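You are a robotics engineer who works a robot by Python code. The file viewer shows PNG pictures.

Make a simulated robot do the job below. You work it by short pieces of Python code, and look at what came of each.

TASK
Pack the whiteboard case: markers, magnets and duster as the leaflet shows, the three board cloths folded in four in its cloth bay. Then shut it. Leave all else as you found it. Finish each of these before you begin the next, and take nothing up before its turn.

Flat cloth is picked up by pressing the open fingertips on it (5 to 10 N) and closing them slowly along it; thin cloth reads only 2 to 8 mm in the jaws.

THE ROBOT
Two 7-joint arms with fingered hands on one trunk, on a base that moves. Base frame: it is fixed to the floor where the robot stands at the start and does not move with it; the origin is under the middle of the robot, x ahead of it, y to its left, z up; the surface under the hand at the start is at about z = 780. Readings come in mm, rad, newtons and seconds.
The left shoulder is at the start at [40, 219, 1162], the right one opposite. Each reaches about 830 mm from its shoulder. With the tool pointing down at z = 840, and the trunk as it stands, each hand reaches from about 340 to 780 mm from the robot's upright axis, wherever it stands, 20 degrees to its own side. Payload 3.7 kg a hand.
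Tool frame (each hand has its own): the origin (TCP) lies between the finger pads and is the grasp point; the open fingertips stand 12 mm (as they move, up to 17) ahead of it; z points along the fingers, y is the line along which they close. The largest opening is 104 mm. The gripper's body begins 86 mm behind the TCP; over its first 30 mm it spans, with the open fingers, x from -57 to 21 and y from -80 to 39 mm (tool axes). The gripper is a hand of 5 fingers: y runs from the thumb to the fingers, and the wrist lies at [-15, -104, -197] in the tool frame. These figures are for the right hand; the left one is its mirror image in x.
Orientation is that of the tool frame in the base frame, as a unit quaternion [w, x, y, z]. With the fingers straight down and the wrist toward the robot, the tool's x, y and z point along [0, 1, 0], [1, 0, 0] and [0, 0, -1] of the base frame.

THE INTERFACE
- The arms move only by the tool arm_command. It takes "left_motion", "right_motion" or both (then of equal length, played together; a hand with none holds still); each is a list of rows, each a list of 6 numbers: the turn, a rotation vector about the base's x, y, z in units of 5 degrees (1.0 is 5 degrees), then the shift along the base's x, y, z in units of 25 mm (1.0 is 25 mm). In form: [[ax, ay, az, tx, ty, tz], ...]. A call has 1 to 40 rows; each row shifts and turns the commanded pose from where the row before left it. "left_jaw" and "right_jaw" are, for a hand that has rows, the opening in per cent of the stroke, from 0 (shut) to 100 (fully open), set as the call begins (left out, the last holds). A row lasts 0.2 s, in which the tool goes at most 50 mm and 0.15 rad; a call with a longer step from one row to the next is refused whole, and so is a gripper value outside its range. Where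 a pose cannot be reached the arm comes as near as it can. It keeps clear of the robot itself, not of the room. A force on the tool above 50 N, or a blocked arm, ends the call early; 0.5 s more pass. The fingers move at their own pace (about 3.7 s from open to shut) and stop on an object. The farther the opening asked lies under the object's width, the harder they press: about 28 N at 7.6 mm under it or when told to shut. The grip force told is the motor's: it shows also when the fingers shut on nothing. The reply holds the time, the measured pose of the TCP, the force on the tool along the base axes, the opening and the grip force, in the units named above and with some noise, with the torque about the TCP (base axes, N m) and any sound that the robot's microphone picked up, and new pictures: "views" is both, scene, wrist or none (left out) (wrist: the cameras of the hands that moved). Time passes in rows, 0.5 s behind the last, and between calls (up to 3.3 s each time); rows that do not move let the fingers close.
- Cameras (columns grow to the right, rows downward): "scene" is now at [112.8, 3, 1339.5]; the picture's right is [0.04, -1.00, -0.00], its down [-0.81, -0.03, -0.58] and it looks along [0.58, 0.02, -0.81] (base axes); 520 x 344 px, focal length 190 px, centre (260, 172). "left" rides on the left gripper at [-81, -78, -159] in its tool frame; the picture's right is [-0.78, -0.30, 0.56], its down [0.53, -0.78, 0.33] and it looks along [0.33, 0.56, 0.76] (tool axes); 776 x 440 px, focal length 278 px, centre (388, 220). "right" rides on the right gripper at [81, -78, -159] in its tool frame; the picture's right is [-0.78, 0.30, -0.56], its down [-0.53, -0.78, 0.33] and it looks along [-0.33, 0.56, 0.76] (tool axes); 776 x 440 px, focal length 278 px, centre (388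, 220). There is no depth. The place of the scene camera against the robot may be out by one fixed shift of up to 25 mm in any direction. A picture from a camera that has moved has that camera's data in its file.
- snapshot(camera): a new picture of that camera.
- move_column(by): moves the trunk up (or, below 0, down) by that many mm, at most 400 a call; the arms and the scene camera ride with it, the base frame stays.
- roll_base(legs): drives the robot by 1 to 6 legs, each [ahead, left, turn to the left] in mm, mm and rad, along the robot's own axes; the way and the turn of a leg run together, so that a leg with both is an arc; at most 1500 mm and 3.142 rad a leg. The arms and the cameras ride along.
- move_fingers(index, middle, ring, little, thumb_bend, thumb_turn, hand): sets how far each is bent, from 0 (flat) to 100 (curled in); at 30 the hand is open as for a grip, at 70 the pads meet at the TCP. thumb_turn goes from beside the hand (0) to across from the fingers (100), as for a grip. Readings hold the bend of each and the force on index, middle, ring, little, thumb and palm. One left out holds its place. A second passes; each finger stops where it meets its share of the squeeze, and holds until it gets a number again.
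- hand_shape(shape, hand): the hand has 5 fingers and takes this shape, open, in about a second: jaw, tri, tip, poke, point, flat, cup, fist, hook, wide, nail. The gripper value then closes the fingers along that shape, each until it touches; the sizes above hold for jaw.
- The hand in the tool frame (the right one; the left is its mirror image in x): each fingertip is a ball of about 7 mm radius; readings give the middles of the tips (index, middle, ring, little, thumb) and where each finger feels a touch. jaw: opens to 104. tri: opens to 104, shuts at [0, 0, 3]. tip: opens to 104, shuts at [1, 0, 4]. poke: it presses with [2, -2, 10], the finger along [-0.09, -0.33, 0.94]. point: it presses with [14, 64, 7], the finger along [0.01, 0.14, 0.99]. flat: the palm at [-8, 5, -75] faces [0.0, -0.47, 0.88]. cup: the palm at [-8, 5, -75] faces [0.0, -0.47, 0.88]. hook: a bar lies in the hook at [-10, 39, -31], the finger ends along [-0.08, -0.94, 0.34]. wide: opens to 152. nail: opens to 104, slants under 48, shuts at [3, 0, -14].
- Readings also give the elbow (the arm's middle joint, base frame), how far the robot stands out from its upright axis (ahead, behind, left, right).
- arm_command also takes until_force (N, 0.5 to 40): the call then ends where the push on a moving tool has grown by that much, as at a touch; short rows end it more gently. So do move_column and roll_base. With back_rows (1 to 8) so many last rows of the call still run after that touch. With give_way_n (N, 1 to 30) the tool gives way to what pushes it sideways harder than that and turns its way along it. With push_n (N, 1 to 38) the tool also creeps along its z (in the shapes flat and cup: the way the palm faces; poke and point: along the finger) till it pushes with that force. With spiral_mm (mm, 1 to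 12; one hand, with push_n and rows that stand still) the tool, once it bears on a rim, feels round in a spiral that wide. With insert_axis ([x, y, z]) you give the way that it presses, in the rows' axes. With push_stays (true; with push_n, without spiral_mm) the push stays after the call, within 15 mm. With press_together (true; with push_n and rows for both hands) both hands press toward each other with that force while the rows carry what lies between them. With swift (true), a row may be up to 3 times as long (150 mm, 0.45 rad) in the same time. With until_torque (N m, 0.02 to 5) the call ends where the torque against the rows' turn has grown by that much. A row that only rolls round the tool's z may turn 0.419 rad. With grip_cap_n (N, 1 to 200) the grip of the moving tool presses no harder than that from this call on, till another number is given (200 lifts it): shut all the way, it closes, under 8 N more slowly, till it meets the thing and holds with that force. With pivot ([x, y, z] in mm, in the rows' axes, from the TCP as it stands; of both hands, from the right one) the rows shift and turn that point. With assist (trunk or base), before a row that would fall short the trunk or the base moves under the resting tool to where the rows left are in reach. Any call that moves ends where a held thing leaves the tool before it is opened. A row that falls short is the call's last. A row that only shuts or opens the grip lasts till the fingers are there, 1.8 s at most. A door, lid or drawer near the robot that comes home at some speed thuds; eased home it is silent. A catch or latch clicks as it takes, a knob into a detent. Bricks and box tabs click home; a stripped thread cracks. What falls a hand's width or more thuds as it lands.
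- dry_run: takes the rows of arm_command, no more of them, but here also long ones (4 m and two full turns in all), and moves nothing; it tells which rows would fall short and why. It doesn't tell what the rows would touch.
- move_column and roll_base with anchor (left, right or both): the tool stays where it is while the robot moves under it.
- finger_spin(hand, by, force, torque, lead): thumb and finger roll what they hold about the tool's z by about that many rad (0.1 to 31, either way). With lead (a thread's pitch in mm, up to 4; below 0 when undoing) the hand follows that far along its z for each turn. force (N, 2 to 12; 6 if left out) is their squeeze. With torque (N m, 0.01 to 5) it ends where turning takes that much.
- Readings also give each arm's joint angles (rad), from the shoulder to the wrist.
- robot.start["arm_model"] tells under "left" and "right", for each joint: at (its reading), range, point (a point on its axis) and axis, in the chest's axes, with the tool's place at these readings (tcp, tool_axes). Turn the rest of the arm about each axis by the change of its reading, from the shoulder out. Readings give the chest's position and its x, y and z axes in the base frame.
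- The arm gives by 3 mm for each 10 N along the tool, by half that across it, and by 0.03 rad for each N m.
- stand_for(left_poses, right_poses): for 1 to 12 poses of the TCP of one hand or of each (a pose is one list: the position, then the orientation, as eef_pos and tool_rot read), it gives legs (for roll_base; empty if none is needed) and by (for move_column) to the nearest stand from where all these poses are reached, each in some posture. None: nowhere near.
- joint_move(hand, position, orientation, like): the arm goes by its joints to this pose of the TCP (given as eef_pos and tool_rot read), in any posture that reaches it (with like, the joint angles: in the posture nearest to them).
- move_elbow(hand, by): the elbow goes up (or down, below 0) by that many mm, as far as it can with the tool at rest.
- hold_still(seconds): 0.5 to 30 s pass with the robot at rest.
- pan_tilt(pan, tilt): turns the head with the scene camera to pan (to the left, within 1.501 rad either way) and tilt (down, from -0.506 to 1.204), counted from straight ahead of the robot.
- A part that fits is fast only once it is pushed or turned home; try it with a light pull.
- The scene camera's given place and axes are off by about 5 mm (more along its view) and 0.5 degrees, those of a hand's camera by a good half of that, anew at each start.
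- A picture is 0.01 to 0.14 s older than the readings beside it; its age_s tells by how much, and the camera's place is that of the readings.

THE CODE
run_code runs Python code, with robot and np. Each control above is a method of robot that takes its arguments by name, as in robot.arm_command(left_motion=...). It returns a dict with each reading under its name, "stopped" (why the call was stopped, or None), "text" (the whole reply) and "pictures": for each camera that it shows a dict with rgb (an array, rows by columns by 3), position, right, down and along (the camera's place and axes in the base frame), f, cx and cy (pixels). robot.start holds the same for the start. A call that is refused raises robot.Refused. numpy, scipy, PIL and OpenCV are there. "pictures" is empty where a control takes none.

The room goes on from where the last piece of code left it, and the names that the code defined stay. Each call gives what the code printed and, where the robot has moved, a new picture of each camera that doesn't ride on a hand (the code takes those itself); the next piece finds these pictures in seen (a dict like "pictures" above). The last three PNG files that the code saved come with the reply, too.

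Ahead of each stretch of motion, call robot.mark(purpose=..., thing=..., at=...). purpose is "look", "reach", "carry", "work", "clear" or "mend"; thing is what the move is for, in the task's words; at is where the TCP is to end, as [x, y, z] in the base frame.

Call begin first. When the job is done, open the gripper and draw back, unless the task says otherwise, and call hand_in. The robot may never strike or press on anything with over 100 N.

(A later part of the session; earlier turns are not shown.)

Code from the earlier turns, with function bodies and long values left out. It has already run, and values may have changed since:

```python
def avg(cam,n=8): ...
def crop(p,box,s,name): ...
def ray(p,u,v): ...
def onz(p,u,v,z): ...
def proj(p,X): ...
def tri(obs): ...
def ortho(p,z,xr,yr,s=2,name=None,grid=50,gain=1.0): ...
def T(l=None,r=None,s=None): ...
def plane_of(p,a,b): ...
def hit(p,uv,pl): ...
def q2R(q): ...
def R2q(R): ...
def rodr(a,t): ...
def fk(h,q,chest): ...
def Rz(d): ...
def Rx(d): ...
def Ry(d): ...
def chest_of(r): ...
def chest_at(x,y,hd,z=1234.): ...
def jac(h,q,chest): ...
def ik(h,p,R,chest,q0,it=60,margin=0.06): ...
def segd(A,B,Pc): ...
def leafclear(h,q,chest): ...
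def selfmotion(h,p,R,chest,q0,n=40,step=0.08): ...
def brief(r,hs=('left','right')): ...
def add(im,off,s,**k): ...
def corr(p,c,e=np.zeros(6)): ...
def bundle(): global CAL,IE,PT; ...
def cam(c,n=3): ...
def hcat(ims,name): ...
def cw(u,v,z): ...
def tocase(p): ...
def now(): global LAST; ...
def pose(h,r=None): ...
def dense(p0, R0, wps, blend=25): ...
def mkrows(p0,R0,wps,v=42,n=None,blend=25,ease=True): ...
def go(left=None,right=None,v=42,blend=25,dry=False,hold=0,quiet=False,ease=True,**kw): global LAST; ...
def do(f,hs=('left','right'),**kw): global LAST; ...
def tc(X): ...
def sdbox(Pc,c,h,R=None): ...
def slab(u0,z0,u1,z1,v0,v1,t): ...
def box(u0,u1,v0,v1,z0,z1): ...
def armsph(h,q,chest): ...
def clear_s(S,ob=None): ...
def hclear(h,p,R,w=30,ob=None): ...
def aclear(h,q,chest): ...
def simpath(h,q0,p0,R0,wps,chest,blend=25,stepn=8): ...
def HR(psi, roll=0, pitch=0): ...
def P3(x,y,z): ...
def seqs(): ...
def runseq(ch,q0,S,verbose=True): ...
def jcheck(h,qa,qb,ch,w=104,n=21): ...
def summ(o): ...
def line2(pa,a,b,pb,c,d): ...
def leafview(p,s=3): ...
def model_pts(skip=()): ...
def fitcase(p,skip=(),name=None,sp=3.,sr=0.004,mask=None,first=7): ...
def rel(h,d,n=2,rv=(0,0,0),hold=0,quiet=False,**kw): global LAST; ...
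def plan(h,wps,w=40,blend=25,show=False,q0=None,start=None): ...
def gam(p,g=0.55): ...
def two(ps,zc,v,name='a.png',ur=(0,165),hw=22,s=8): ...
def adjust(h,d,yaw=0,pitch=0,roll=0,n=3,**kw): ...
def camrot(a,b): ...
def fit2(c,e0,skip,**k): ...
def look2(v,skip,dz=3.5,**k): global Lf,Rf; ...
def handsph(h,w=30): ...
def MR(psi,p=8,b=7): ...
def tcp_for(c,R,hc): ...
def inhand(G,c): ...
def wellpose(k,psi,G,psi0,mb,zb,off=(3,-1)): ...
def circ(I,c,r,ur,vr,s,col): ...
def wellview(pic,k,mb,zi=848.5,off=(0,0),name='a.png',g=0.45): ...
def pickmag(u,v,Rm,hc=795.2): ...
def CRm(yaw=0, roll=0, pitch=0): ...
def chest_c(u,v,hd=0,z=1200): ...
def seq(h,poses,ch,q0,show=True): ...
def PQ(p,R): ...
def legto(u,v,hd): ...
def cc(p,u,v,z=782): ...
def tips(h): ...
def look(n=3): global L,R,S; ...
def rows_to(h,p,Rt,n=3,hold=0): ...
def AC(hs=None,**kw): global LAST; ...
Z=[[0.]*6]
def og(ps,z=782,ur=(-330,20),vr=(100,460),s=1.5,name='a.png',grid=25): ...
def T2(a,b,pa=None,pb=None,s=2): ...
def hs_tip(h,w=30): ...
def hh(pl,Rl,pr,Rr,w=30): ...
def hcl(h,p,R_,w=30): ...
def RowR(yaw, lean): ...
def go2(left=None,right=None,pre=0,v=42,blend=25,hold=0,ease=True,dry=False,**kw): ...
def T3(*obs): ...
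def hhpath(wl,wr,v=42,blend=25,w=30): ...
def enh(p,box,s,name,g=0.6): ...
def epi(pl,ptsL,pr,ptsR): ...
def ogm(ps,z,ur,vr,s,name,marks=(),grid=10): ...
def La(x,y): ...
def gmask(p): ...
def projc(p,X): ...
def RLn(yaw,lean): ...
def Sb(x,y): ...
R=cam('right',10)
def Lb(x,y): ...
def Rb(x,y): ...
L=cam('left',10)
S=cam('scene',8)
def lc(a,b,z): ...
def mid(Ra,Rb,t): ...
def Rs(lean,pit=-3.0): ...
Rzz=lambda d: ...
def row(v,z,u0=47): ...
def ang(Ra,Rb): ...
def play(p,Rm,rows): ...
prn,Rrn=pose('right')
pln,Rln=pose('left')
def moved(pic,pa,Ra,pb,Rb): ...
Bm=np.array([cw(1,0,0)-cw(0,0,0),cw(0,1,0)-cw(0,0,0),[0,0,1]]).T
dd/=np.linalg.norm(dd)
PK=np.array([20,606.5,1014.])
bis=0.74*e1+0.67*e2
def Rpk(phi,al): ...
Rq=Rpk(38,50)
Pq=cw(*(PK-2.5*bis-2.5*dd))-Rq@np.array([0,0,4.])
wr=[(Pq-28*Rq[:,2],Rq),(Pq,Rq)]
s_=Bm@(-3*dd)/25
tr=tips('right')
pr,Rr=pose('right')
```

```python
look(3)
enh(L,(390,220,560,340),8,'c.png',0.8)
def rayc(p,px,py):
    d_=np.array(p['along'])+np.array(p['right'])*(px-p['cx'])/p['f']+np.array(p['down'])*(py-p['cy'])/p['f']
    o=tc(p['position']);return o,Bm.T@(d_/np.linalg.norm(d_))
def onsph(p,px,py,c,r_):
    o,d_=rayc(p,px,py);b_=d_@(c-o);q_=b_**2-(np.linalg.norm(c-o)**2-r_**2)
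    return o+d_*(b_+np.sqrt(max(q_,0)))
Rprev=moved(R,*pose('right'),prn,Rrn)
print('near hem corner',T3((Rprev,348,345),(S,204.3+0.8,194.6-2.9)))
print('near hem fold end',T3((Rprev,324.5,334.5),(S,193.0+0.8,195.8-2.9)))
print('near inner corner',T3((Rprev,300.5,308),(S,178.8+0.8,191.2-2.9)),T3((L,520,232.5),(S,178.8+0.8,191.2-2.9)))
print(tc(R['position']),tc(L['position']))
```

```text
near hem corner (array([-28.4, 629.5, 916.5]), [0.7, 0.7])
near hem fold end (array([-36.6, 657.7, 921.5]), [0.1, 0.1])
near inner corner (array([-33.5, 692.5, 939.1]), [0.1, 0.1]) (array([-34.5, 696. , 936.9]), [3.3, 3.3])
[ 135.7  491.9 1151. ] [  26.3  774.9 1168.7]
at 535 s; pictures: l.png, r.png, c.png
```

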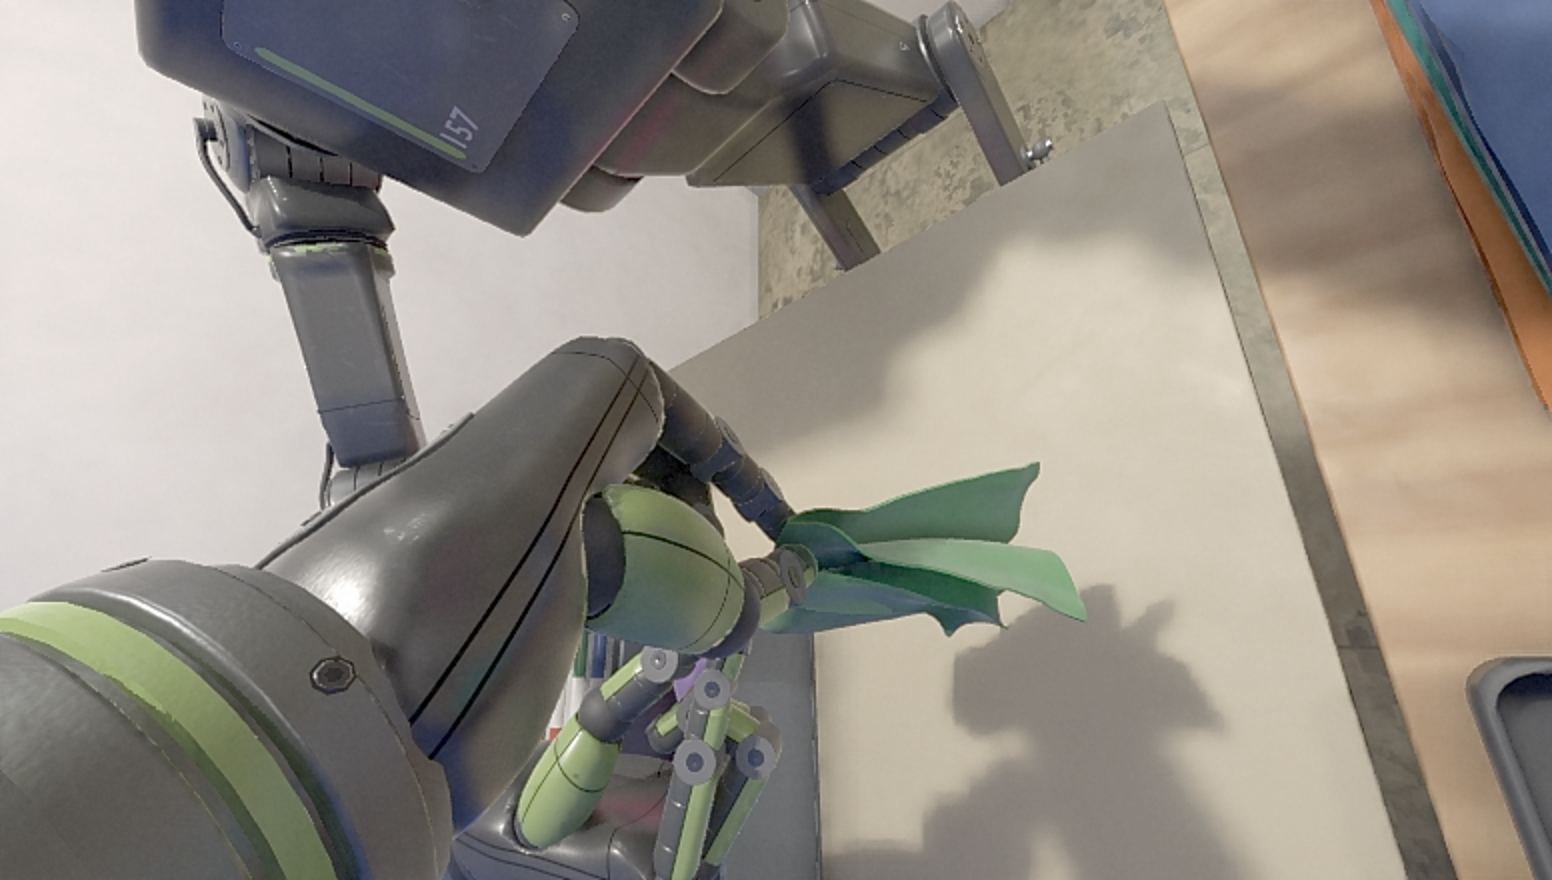

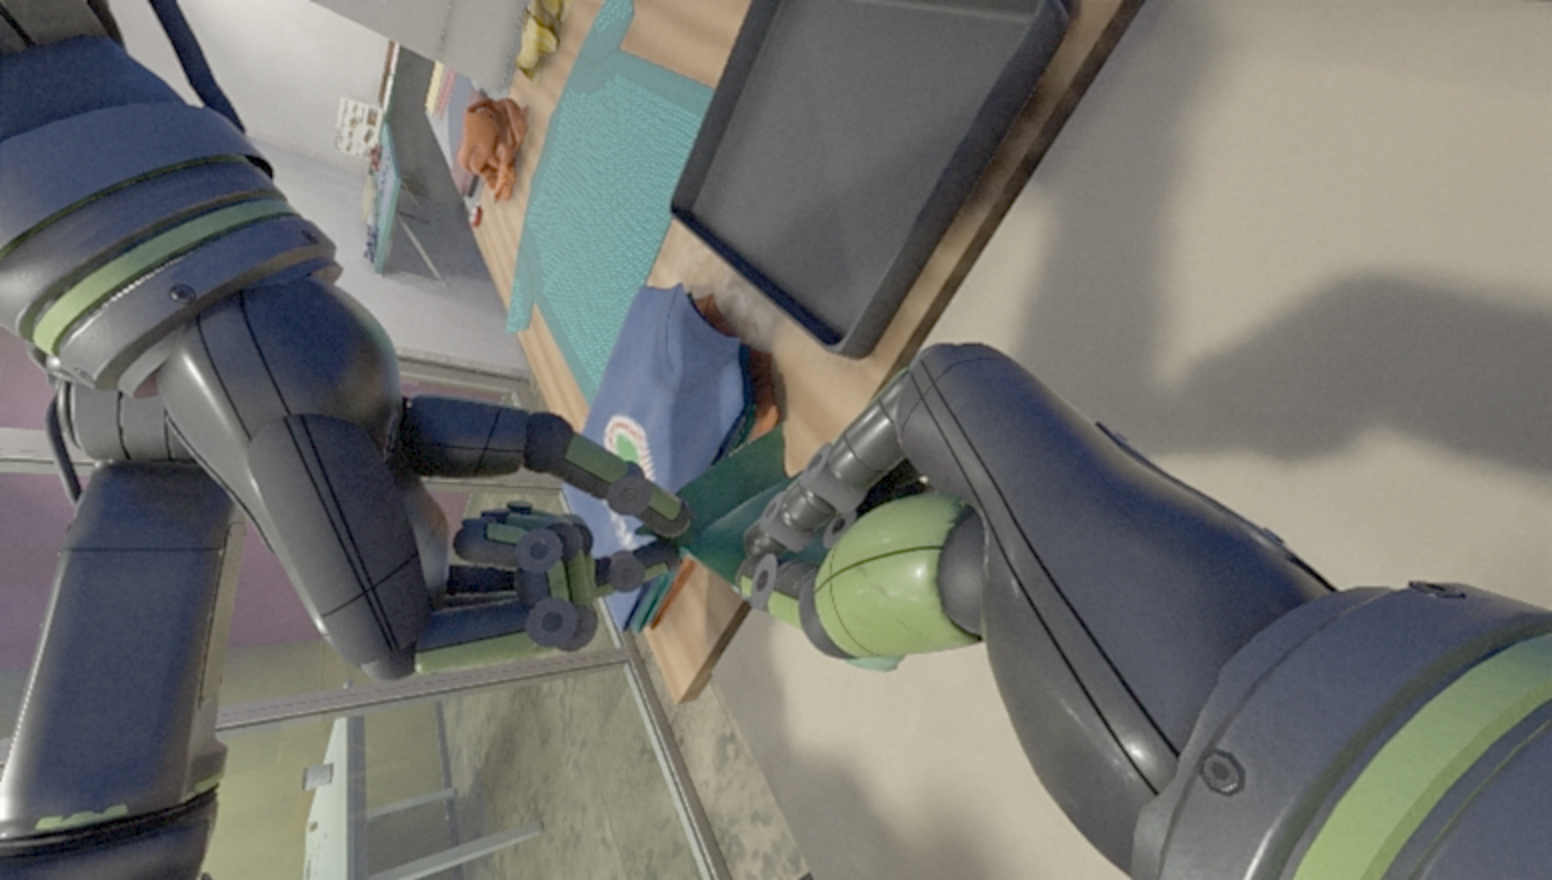

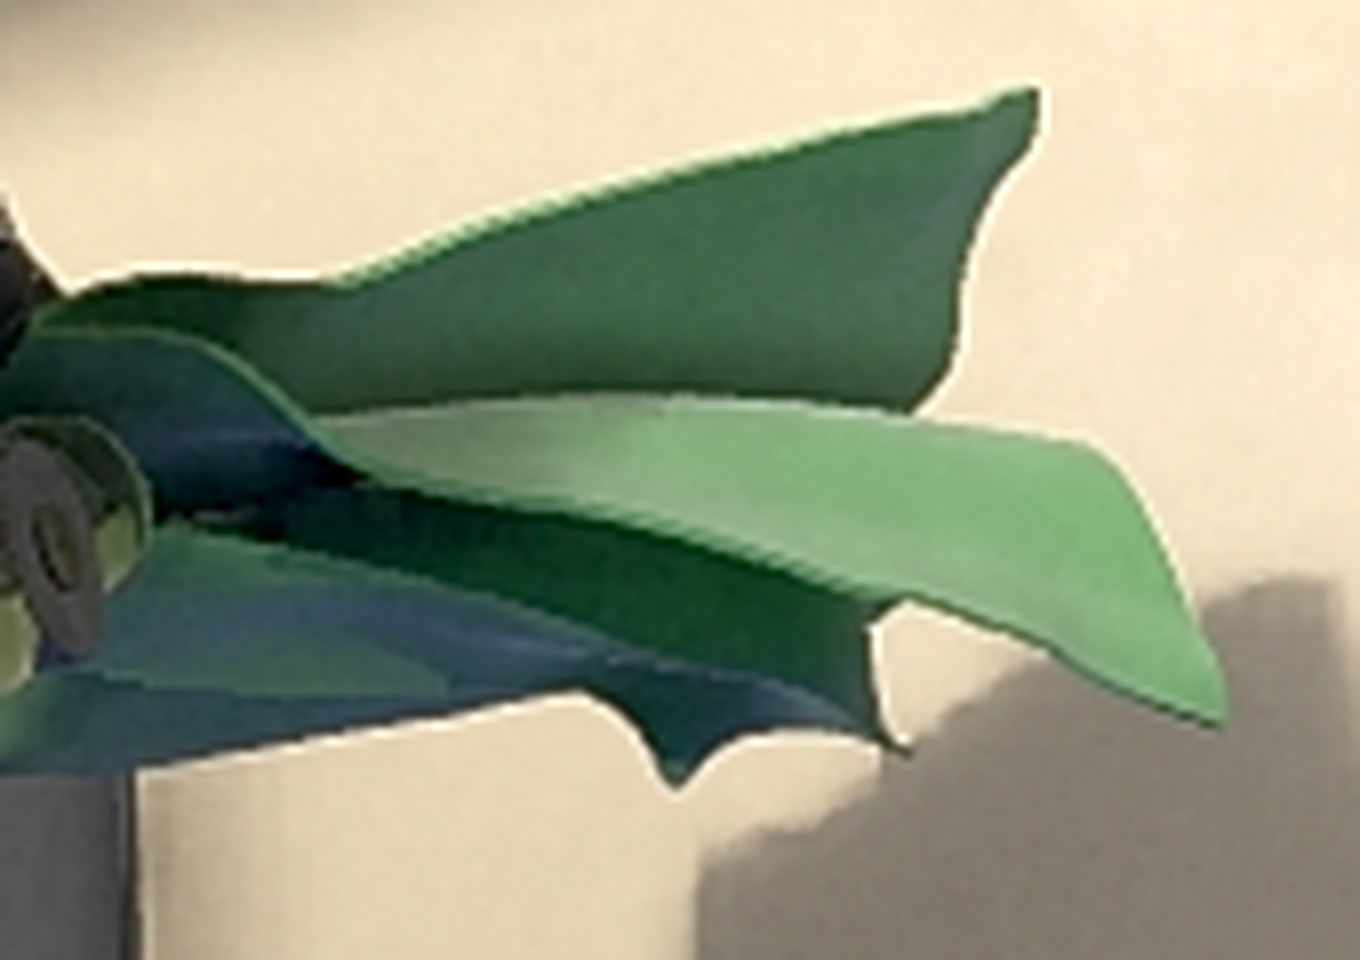

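```python
print('far hem corner',onsph(L,474.8,318.8,np.array([12,603,1020.]),114))
print('far hem fold end',onsph(L,503.8,314.3,np.array([3,628,1025.]),114))
print('far inner corner',onsph(L,543,310.5,np.array([-9,653,1030.]),118))
print('inner bend',onsph(L,527,275.5,np.array([-5,640,1028.]),116))
for X_ in ([-28.4,629.5,916.5],[-36.6,657.7,921.5]): print(np.round(projc(L,cw(*X_)),1))
for n_,X_ in (('corner',onsph(L,474.8,318.8,np.array([12,603,1020.]),114)),('fold',onsph(L,503.8,314.3,np.array([3,628,1025.]),114)),('inner',onsph(L,543,310.5,np.array([-9,653,1030.]),118))): print(n_,np.round(projc(R,cw(*X_)),1),np.round(projc(S,cw(*X_)),1))
print(T3((L,543,310.5),(R,391.5,212.5)))
```

```text
far hem corner [ 29.8 635.9 912.3]
far hem fold end [ 26.3 668.1 920.8]
far inner corner [ 24.1 701.7 927.7]
inner bend [ -3.4 694.  925.3]
[460.2 258.6]
[482.6 244.9]
corner [440.8 249.6] [207.2 175.5]
fold [416.2 233.3] [195.6 174.5]
inner [395.  217.2] [183.5 173.4]
(array([ 26. , 704.3, 933.6]), [2.0, 2.0])
at 535 s; pictures: none, as the robot has not moved
```

```python
pl,Rl=pose('left');pr,Rr=pose('right')
Mc=(tips('left')[0]+tips('left')[4])/2
A0=np.array([-34,694,938.])
for px,py in ((519.8,231.3),(511.3,250),(509.4,265),(471,240),(431.5,255.5)): print((px,py),onsph(L,px,py,Mc,np.linalg.norm(A0-Mc)+ (0 if px>500 else -30 if px>450 else -70)))
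P2=onsph(L,511.3,250,Mc,np.linalg.norm(A0-Mc)+1)
A1=onsph(L,519.8,231.3,Mc,np.linalg.norm(A0-Mc))
e_=(Mc-A0)/np.linalg.norm(Mc-A0);s_=(P2-A1);s_-=e_*(s_@e_);s_/=np.linalg.norm(s_);print(e_,s_,np.cross(s_,e_))
for dyaw,Mn in ((90,(50,660,1075)),(100,(45,665,1075)),(110,(40,670,1075))):
    Q_=Rzz(dyaw);Mn=np.array(Mn,float)
    An=Mn+Q_@(A0-Mc);en=Q_@e_;sn=Q_@s_
    Rg=Bm@np.array([en,np.cross(sn,en),sn]).T
    Rl2=Q_@Rl;pl2=cw(*Mn)+Q_@(pl-cw(*Mc))
    G_=cw(*(An+11*en+11*sn))-4*Rg[:,2]
    print(dyaw,An,sn.round(2),hh(pl2,Rl2,G_,Rg,w=30))
    plan('left',[(pl2,Rl2)]);plan('right',[(cw(30,540,1020),mid(Rr,Rg,0.5)),(G_-45*Rg[:,2],Rg),(G_,Rg)])
```

```text
(519.8, 231.3) [-36.2 700.4 943. ]
(511.3, 250) [-24.9 687.2 931.7]
(509.4, 265) [-13.4 682.  927.5]
(471, 240) [-33.1 665.9 959.1]
(431.5, 255.5) [-18.1 648.5 992.5]
[ 0.3 -0.5  0.8] [ 0.5 -0.6 -0.6] [-0.8 -0.6 -0.1]
90 [ -3.9 629.5 985.7] [ 0.6  0.5 -0.6] (23.8, 22, 22)
left fail 0 arm (197.0, 'wallB', 17) hand (239.2, 'front', 19) @0/53 lim 0.27 j6 jump 0.04 min|q6| 1.06 q [1.73, 1.11, -1.5, 2.0, 1.73, -1.06, -0.34] elbow [ 442.  991. 1221.]
right fail 12 arm (45.5, 'leaf', 7) hand (107.9, 'lid', 0) @0/64 lim 0.01 j7 jump 0.16 min|q6| 0.70 q [1.19, -0.2, -1.64, 1.79, 0.18, -2.0, 2.99] elbow [ 497.  350. 1079.]
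100 [ -2.8 625.6 985.7] [ 0.6  0.6 -0.6] (23.8, 22, 22)
left fail 0 arm (197.0, 'wallB', 17) hand (239.2, 'front', 19) @0/59 lim 0.27 j6 jump 0.04 min|q6| 1.05 q [1.76, 1.13, -1.51, 2.08, 1.59, -1.07, -0.08] elbow [ 436.  996. 1223.]
right fail 2 arm (42.9, 'leaf', 7) hand (107.9, 'lid', 0) @0/59 lim 0.01 j7 jump 0.15 min|q6| 0.70 q [1.26, -0.13, -1.69, 1.89, 0.23, -1.91, 2.99] elbow [ 506.  327. 1098.]
110 [ -0.3 622.9 985.7] [ 0.4  0.7 -0.6] (23.8, 22, 22)
left fail 0 arm (197.0, 'wallB', 17) hand (239.2, 'front', 19) @0/65 lim 0.27 j6 jump 0.04 min|q6| 1.05 q [1.77, 1.14, -1.52, 2.14, 1.46, -1.12, 0.17] elbow [ 433.  997. 1225.]
right fail 0 arm (41.5, 'leaf', 7) hand (107.9, 'lid', 0) @0/53 lim 0.16 j6 jump 0.07 min|q6| 0.70 q [1.06, -0.0, -1.53, 1.98, 0.03, -1.76, 2.66] elbow [ 482.  290. 1041.]
at 535 s; pictures: none, as the robot has not moved
```

```python
sh_=np.array([0.64,-0.77,0]);sh_/=np.linalg.norm(sh_)
for dyaw,Mn,ro in ((135,(25,675,1075),65),(135,(35,685,1075),60),(145,(35,685,1075),60)):
    Q_=Rzz(dyaw);Mn=np.array(Mn,float)
    An=Mn+Q_@(A0-Mc);en=Q_@e_;sn=Q_@s_;hz=Q_@sh_
    yw=np.degrees(np.arctan2(hz[1],hz[0]))-90
    Rg=CRm(yw,ro,0)
    Rl2=Q_@Rl;pl2=cw(*Mn)+Q_@(pl-cw(*Mc))
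    G_=cw(*(An+11*en+11*sn))-4*Rg[:,2]
    print(dyaw,An,round(yw),hh(pl2,Rl2,G_,Rg,w=30))
    wl=[(pl+(pl2-pl)*0.5,Rzz(dyaw*0.3)@Rl),(pl2,Rl2)]
    wr=[(cw(45,540,1005),mid(Rr,Rg,0.5)),(G_-50*Rg[:,2],Rg)]
    plan('left',wl);plan('right',wr+[(G_,Rg)])
    print(hhpath(wl,wr))
```

```text
135 [  8.4 615.3 985.7] -5 (58.4, 22, 22)
left fail 0 arm (197.0, 'wallB', 17) hand (239.2, 'front', 19) @0/79 lim 0.24 j4 jump 0.05 min|q6| 1.05 q [1.81, 1.08, -1.53, 2.27, 1.22, -1.37, 0.78] elbow [ 448.  985. 1234.]
right fail 0 arm (36.0, 'leaf', 8) hand (100.9, 'lwall', 9) @17/41 lim 0.35 j4 jump 0.11 min|q6| 0.57 q [0.69, 0.27, -1.18, 2.05, 0.05, -0.97, 2.04] elbow [399. 210. 960.]
[37.2, 47.5, 51.6, 57.3, 64.3, 71.1, 76.8, 83.0, 89.2, 92.4, 92.3, 89.8, 85.8, 82.5, 80.1, 78.5, 77.8, 78.0, 78.7, 79.2]
135 [ 18.4 625.3 985.7] -5 (42.4, 22, 22)
left fail 0 arm (197.0, 'wallB', 17) hand (239.2, 'front', 19) @0/79 lim 0.27 j6 jump 0.04 min|q6| 1.05 q [1.8, 1.09, -1.53, 2.24, 1.22, -1.35, 0.73] elbow [ 444.  989. 1232.]
right fail 0 arm (43.7, 'leaf', 6) hand (104.2, 'lwall', 9) @17/41 lim 0.39 j4 jump 0.10 min|q6| 0.62 q [0.84, 0.25, -1.26, 2.0, 0.12, -1.05, 2.08] elbow [432. 215. 990.]
[37.3, 47.8, 52.5, 59.0, 65.3, 71.7, 78.1, 84.9, 91.7, 95.3, 95.0, 91.2, 86.7, 82.8, 79.7, 77.4, 75.8, 75.0, 70.4, 61.5]
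145 [ 29.  623.3 985.7] 5 (42.4, 22, 22)
left fail 0 arm (197.0, 'wallB', 17) hand (239.2, 'front', 19) @0/85 lim 0.27 j4 jump 0.05 min|q6| 1.05 q [1.81, 1.03, -1.54, 2.24, 1.17, -1.47, 0.93] elbow [ 458.  977. 1237.]
right fail 0 arm (49.7, 'leaf', 6) hand (105.5, 'lwall', 9) @14/37 lim 0.50 j4 jump 0.09 min|q6| 0.61 q [0.87, 0.3, -1.22, 1.92, 0.38, -0.84, 1.85] elbow [ 435.  197. 1002.]
[36.7, 47.2, 51.2, 56.8, 61.3, 66.4, 72.3, 78.0, 84.3, 90.0, 93.3, 94.2, 90.7, 87.1, 84.0, 81.3, 79.1, 77.5, 76.2, 75.4, 69.7, 61.5]
at 535 s; pictures: none, as the robot has not moved
```

```python
robot.mark(purpose='mend',thing='green board cloth',at=[float(x) for x in wr[-1][0]])
r=go2(wl,wr,v=36,right_jaw=28)
look(3)
print('expected',An,np.round(projc(R,cw(*An)),1),np.round(projc(L,cw(*An)),1),np.round(projc(S,cw(*An)),1))
enh(R,(220,130,480,380),4.5,'a.png',0.9)
enh(S,(150,110,260,210),11,'b.png',1.0)
enh(L,(330,190,600,380),5,'c.png',0.9)
```

```text
t=541.3 stopped=None base=[189.2, 522.2, -0.114] chest=[191.7, 522.1, 1193.9]
 left pos=[650.9, 688.7, 1077.6] F=[0.1, 0.3, -0.5] w=5.6 gf=2.8 ff=[0.1, 0.0, 0.0, 0.0, 0.0, 0.1] elbow=[456.0, 975.9, 1239.0] q=[1.82, 1.035, -1.546, 2.25, 1.171, -1.475, 0.935]
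 right pos=[637.8, 596.5, 1015.6] F=[0.4, 0.9, 1.0] w=28.3 gf=0.0 ff=[0.0, 0.1, 0.1, 0.0, 0.1, 0.0] elbow=[428.0, 155.0, 1022.1] q=[0.922, 0.438, -1.18, 2.028, 0.497, -0.834, 1.834]
 extra: {"left joints allow a turn about the tool's z of": [3.665, -2.269], "right joints allow a turn about the tool's z of": [2.094, -6.283]}
expected [ 29.  623.3 985.7] [368.8 288. ] [513.5 236. ] [205.5 160.2]
at 543 s; pictures: scene, a.png, b.png, c.png
```

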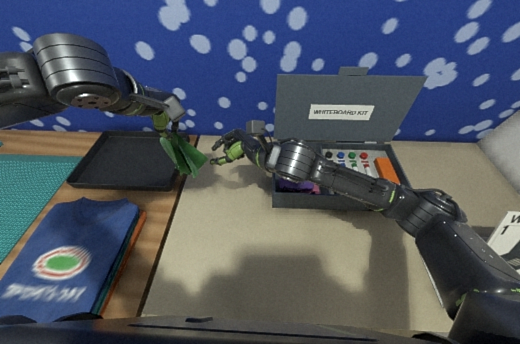

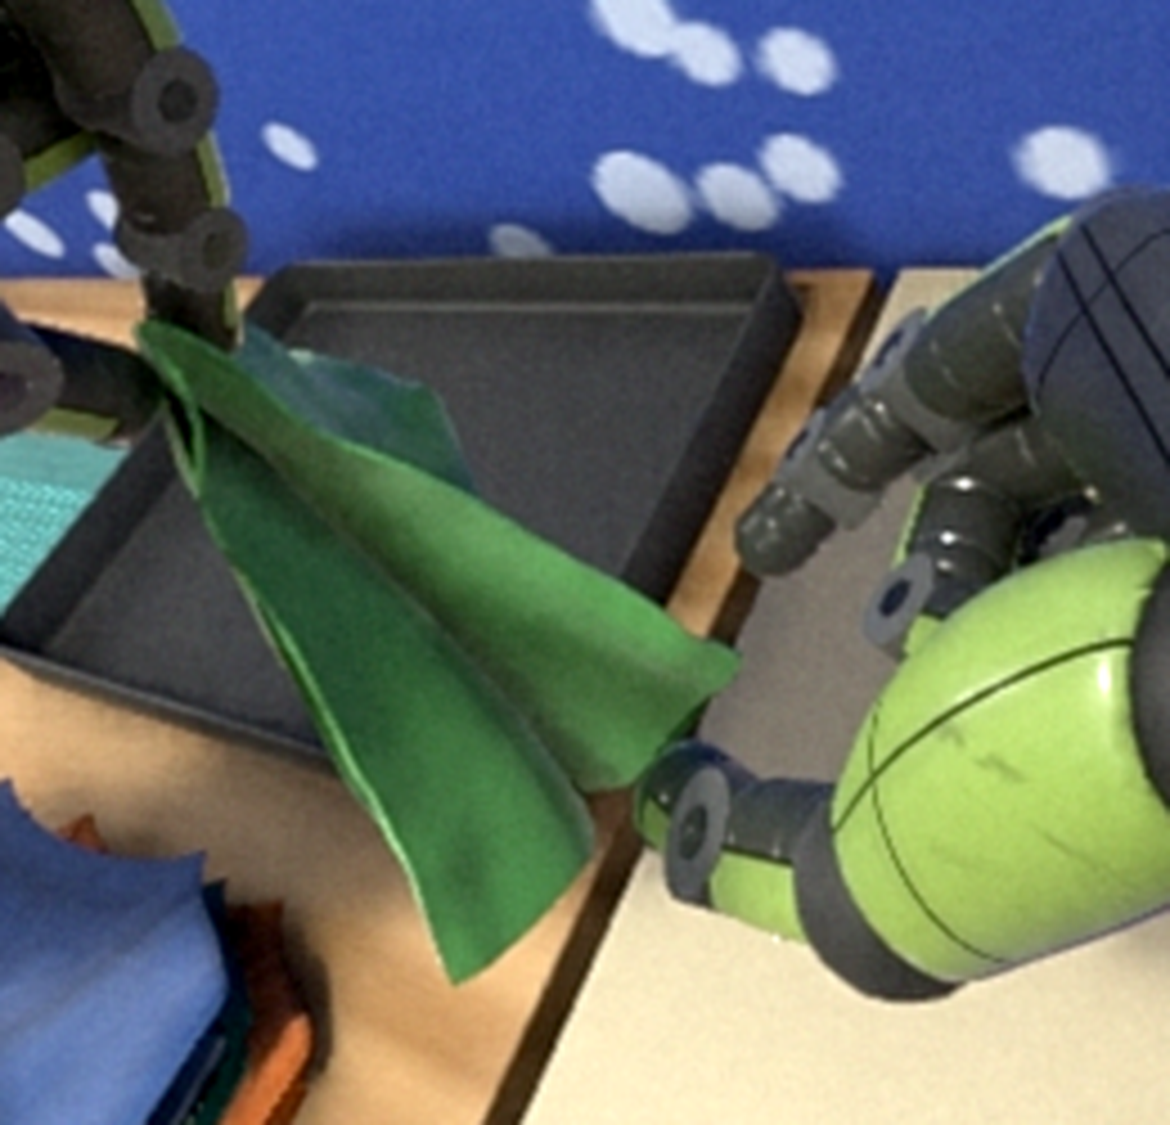

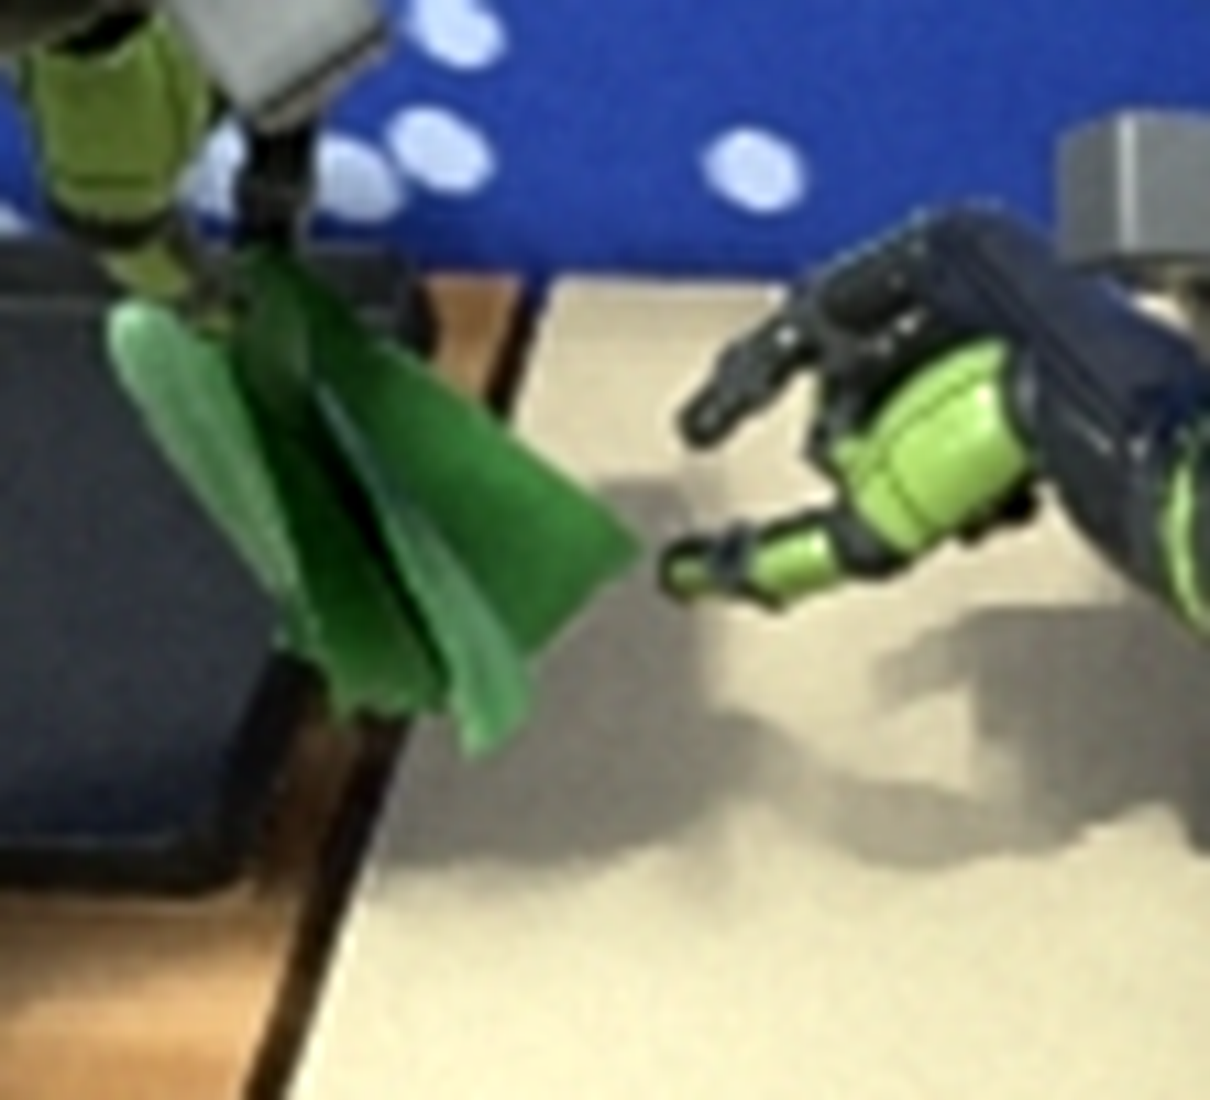

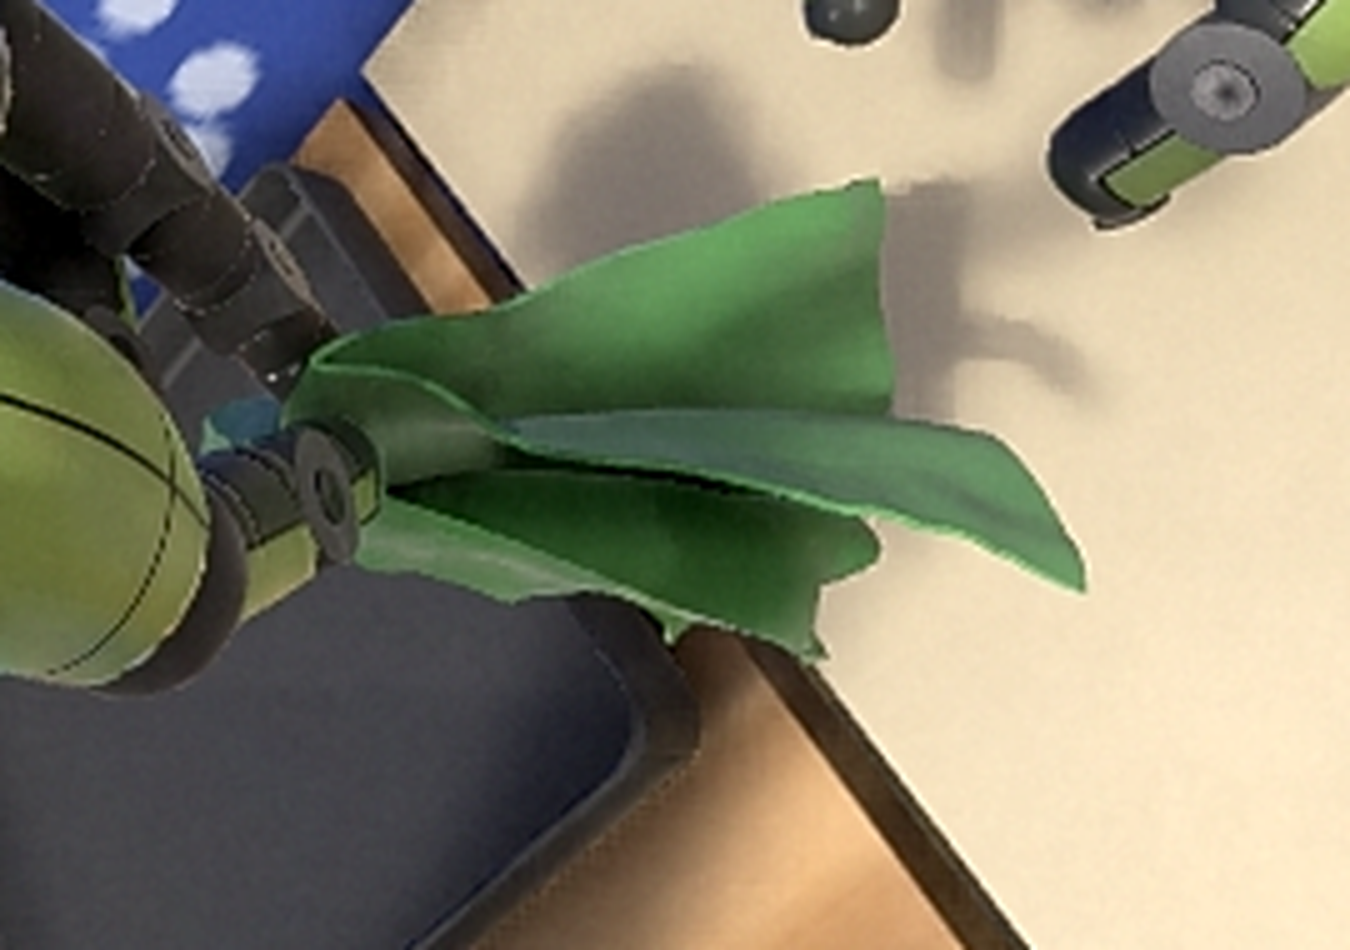

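```python
t_=T3((R,384.9,275.6),(L,505.6,226.0));print(t_,T3((R,384.9,275.6),(S,208.6+0.8,159.5-2.9)))
An=t_[0]
def onedge(pa,px,py,pb,poly):
    best=None
    for (x0,y0),(x1,y1) in zip(poly[:-1],poly[1:]):
        for f in np.linspace(0,1,30):
            q_=T3((pa,px,py),(pb,x0+f*(x1-x0),y0+f*(y1-y0)))
            if best is None or q_[1][0]<best[1][0]: best=q_
    return best
cR=lambda x,y:(220+x/4.5,130+y/4.5);cL=lambda x,y:(330+x/5,190+y/5)
top=[cL(*p_) for p_ in ((878,180),(770,205),(700,228),(600,255),(520,295),(470,312))]
side=[cL(*p_) for p_ in ((878,180),(887,210),(880,280),(893,380),(893,415))]
print('top edge',onedge(R,*cR(640,597),L,top),onedge(R,*cR(560,545),L,top))
print('side edge',onedge(R,*cR(690,715),L,side),onedge(R,*cR(640,775),L,side))
print('other corner',T3((R,*cR(457,983)),(L,*cL(1085,592))))
print(tips('right')[[0,4]],tips('left')[[0,4]])
```

```text
(array([ 48.1, 623.8, 970.3]), [0.9, 0.9]) (array([ 43.6, 615.7, 983.4]), [0.6, 0.6])
top edge (array([ 46.7, 635.1, 993.2]), [0.1, 0.1]) (array([  48. ,  646.6, 1007.2]), [0.0, 0.0])
side edge (array([ 38.6, 636.9, 960.4]), [0.0, 0.0]) (array([ 27.9, 651.4, 948.1]), [0.0, 0.0])
other corner (array([-24.5, 646. , 979.1]), [0.4, 0.4])
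[[  54.6  598.3 1013.2]
 [   9.8  592.5 1014.7]] [[  40.7  684.  1074.3]
 [  26.1  688.5 1076.2]]
at 543 s; pictures: none, as the robot has not moved
```

```python
tr=tips('right')
pL=[np.array(projc(L,cw(*t))) for t in tr[[0,4]]];pS=[np.array(projc(S,cw(*t))) for t in tr[[0,4]]]
print(np.round(pL,1),np.round(pS,1))
enh(L,(470,160,590,250),11,'c.png',0.8)
oL=((np.array(cL(852,2))-pL[0])+(np.array(cL(1097,158))-pL[1]))/2
oS=((np.array([213.9,148.2])-pS[0])+(np.array([212.3,161.6])-pS[1]))/2
print(oL,oS)
print(T3((R,384.9,275.6),(L,505.6-oL[0],226.0-oL[1])),T3((R,384.9,275.6),(S,208.6-oS[0],159.5-oS[1])),T3((L,505.6-oL[0],226.0-oL[1]),(S,208.6-oS[0],159.5-oS[1])))
print(tc(L['position']),tc(R['position']))
```

```text
[[499.5 184.9]
 [550.8 214.4]] [[214.3 146.6]
 [213.3 159.2]]
[-0.2  6.4] [-0.7  2. ]
(array([ 46.1, 618.4, 978.9]), [0.8, 0.8]) (array([ 44.9, 617.7, 979.2]), [0.3, 0.3]) (array([ 49.2, 619.3, 973.9]), [0.3, 0.3])
[ -65.6  591.6 1215.9] [ -38.3  490.4 1165.4]
at 543 s; pictures: c.png
```

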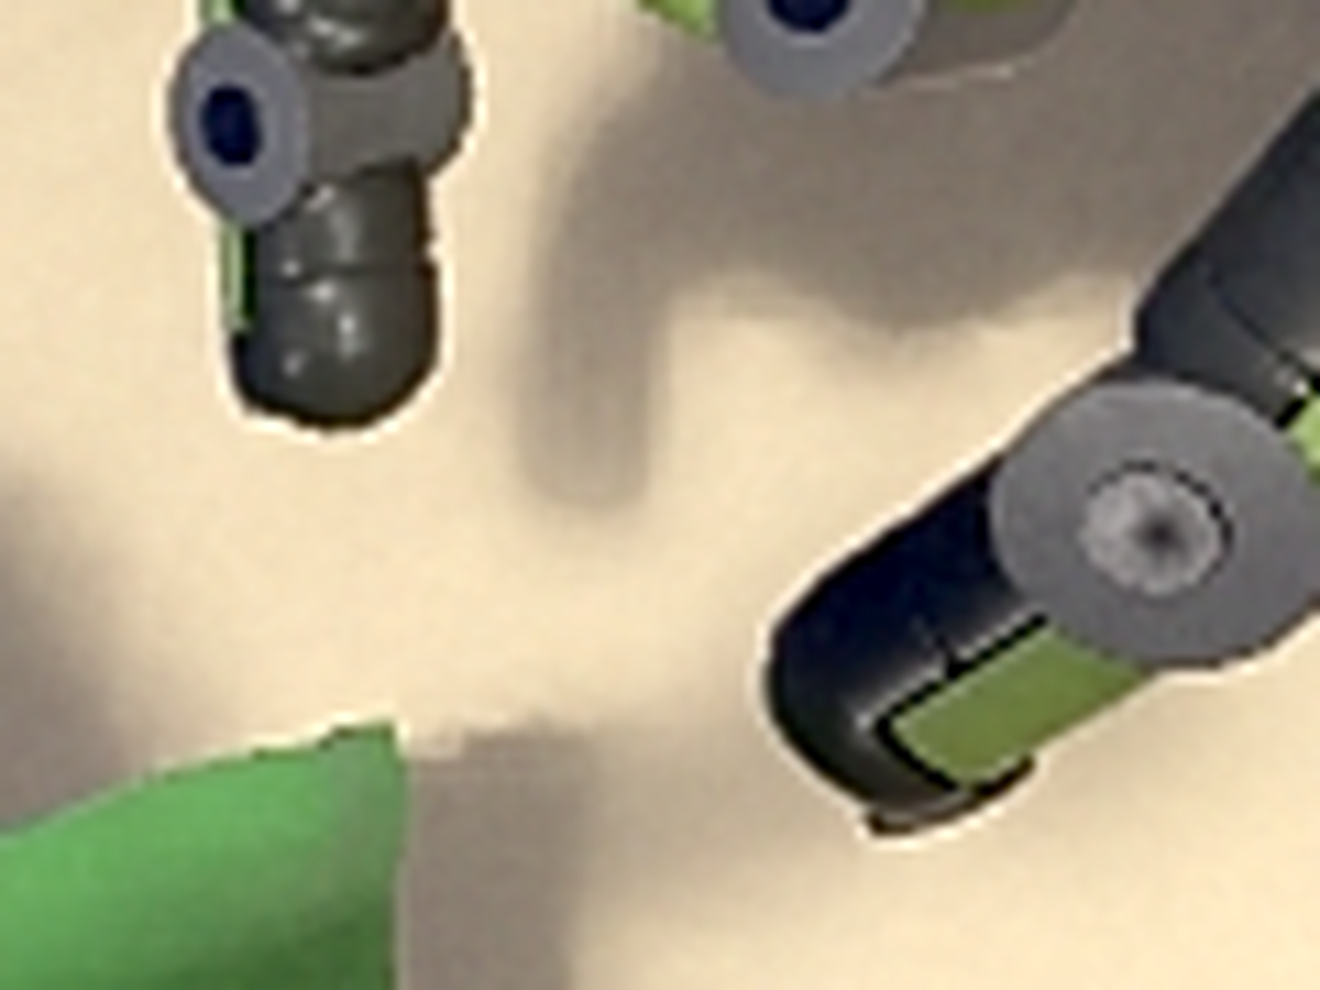

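```python
y_=np.array([0.89,0.40,-0.22]);y_/=np.linalg.norm(y_);z_=np.array([-0.48,0.72,-0.5]);z_-=y_*(z_@y_);z_/=np.linalg.norm(z_)
Rg=Bm@np.array([np.cross(y_,z_),y_,z_]).T
G_=cw(40.5,632.3,982.2)-4*Rg[:,2]
wr=[(G_-24*Rg[:,2],Rg),(G_,Rg)]
plan('right',wr);print(hhpath([pose('left')],wr))
robot.mark(purpose='mend',thing='green board cloth',at=[float(x) for x in G_])
r=go2(None,wr,v=16,blend=8)
look(3)
tr=tips('right');print(tr[[0,4]],(tr[0]+tr[4])/2)
enh(R,(300,190,470,340),7,'a.png',0.9)
enh(S,(170,120,250,190),15,'b.png',1.0)
enh(L,(400,170,580,320),7,'c.png',0.9)
```

```text
right fail 0 arm (76.0, 'leaf', 8) hand (142.9, 'lwall', 3) @16/17 lim 0.49 j4 jump 0.08 min|q6| 0.64 q [1.17, 0.32, -1.36, 1.58, 1.41, -0.66, 1.16] elbow [ 478.  188. 1080.]
[65.5, 72.7, 73.1, 74.5, 75.5, 74.7]
t=545.6 stopped=None base=[189.1, 522.2, -0.114] chest=[191.8, 522.4, 1195.1]
 right pos=[653.0, 632.7, 983.5] F=[1.5, 0.8, 0.4] w=28.3 gf=0.0 ff=[0.0, 0.0, 0.0, 0.0, 0.1, 0.0] elbow=[478.1, 186.1, 1082.0] q=[1.178, 0.321, -1.37, 1.595, 1.391, -0.658, 1.185]
 extra: {"right joints allow a turn about the tool's z of": [2.094, -1.745]}
[[ 61.3 642.5 976. ]
 [ 22.1 623.  987.3]] [ 41.7 632.7 981.7]
at 546 s; pictures: scene, a.png, b.png, c.png
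```

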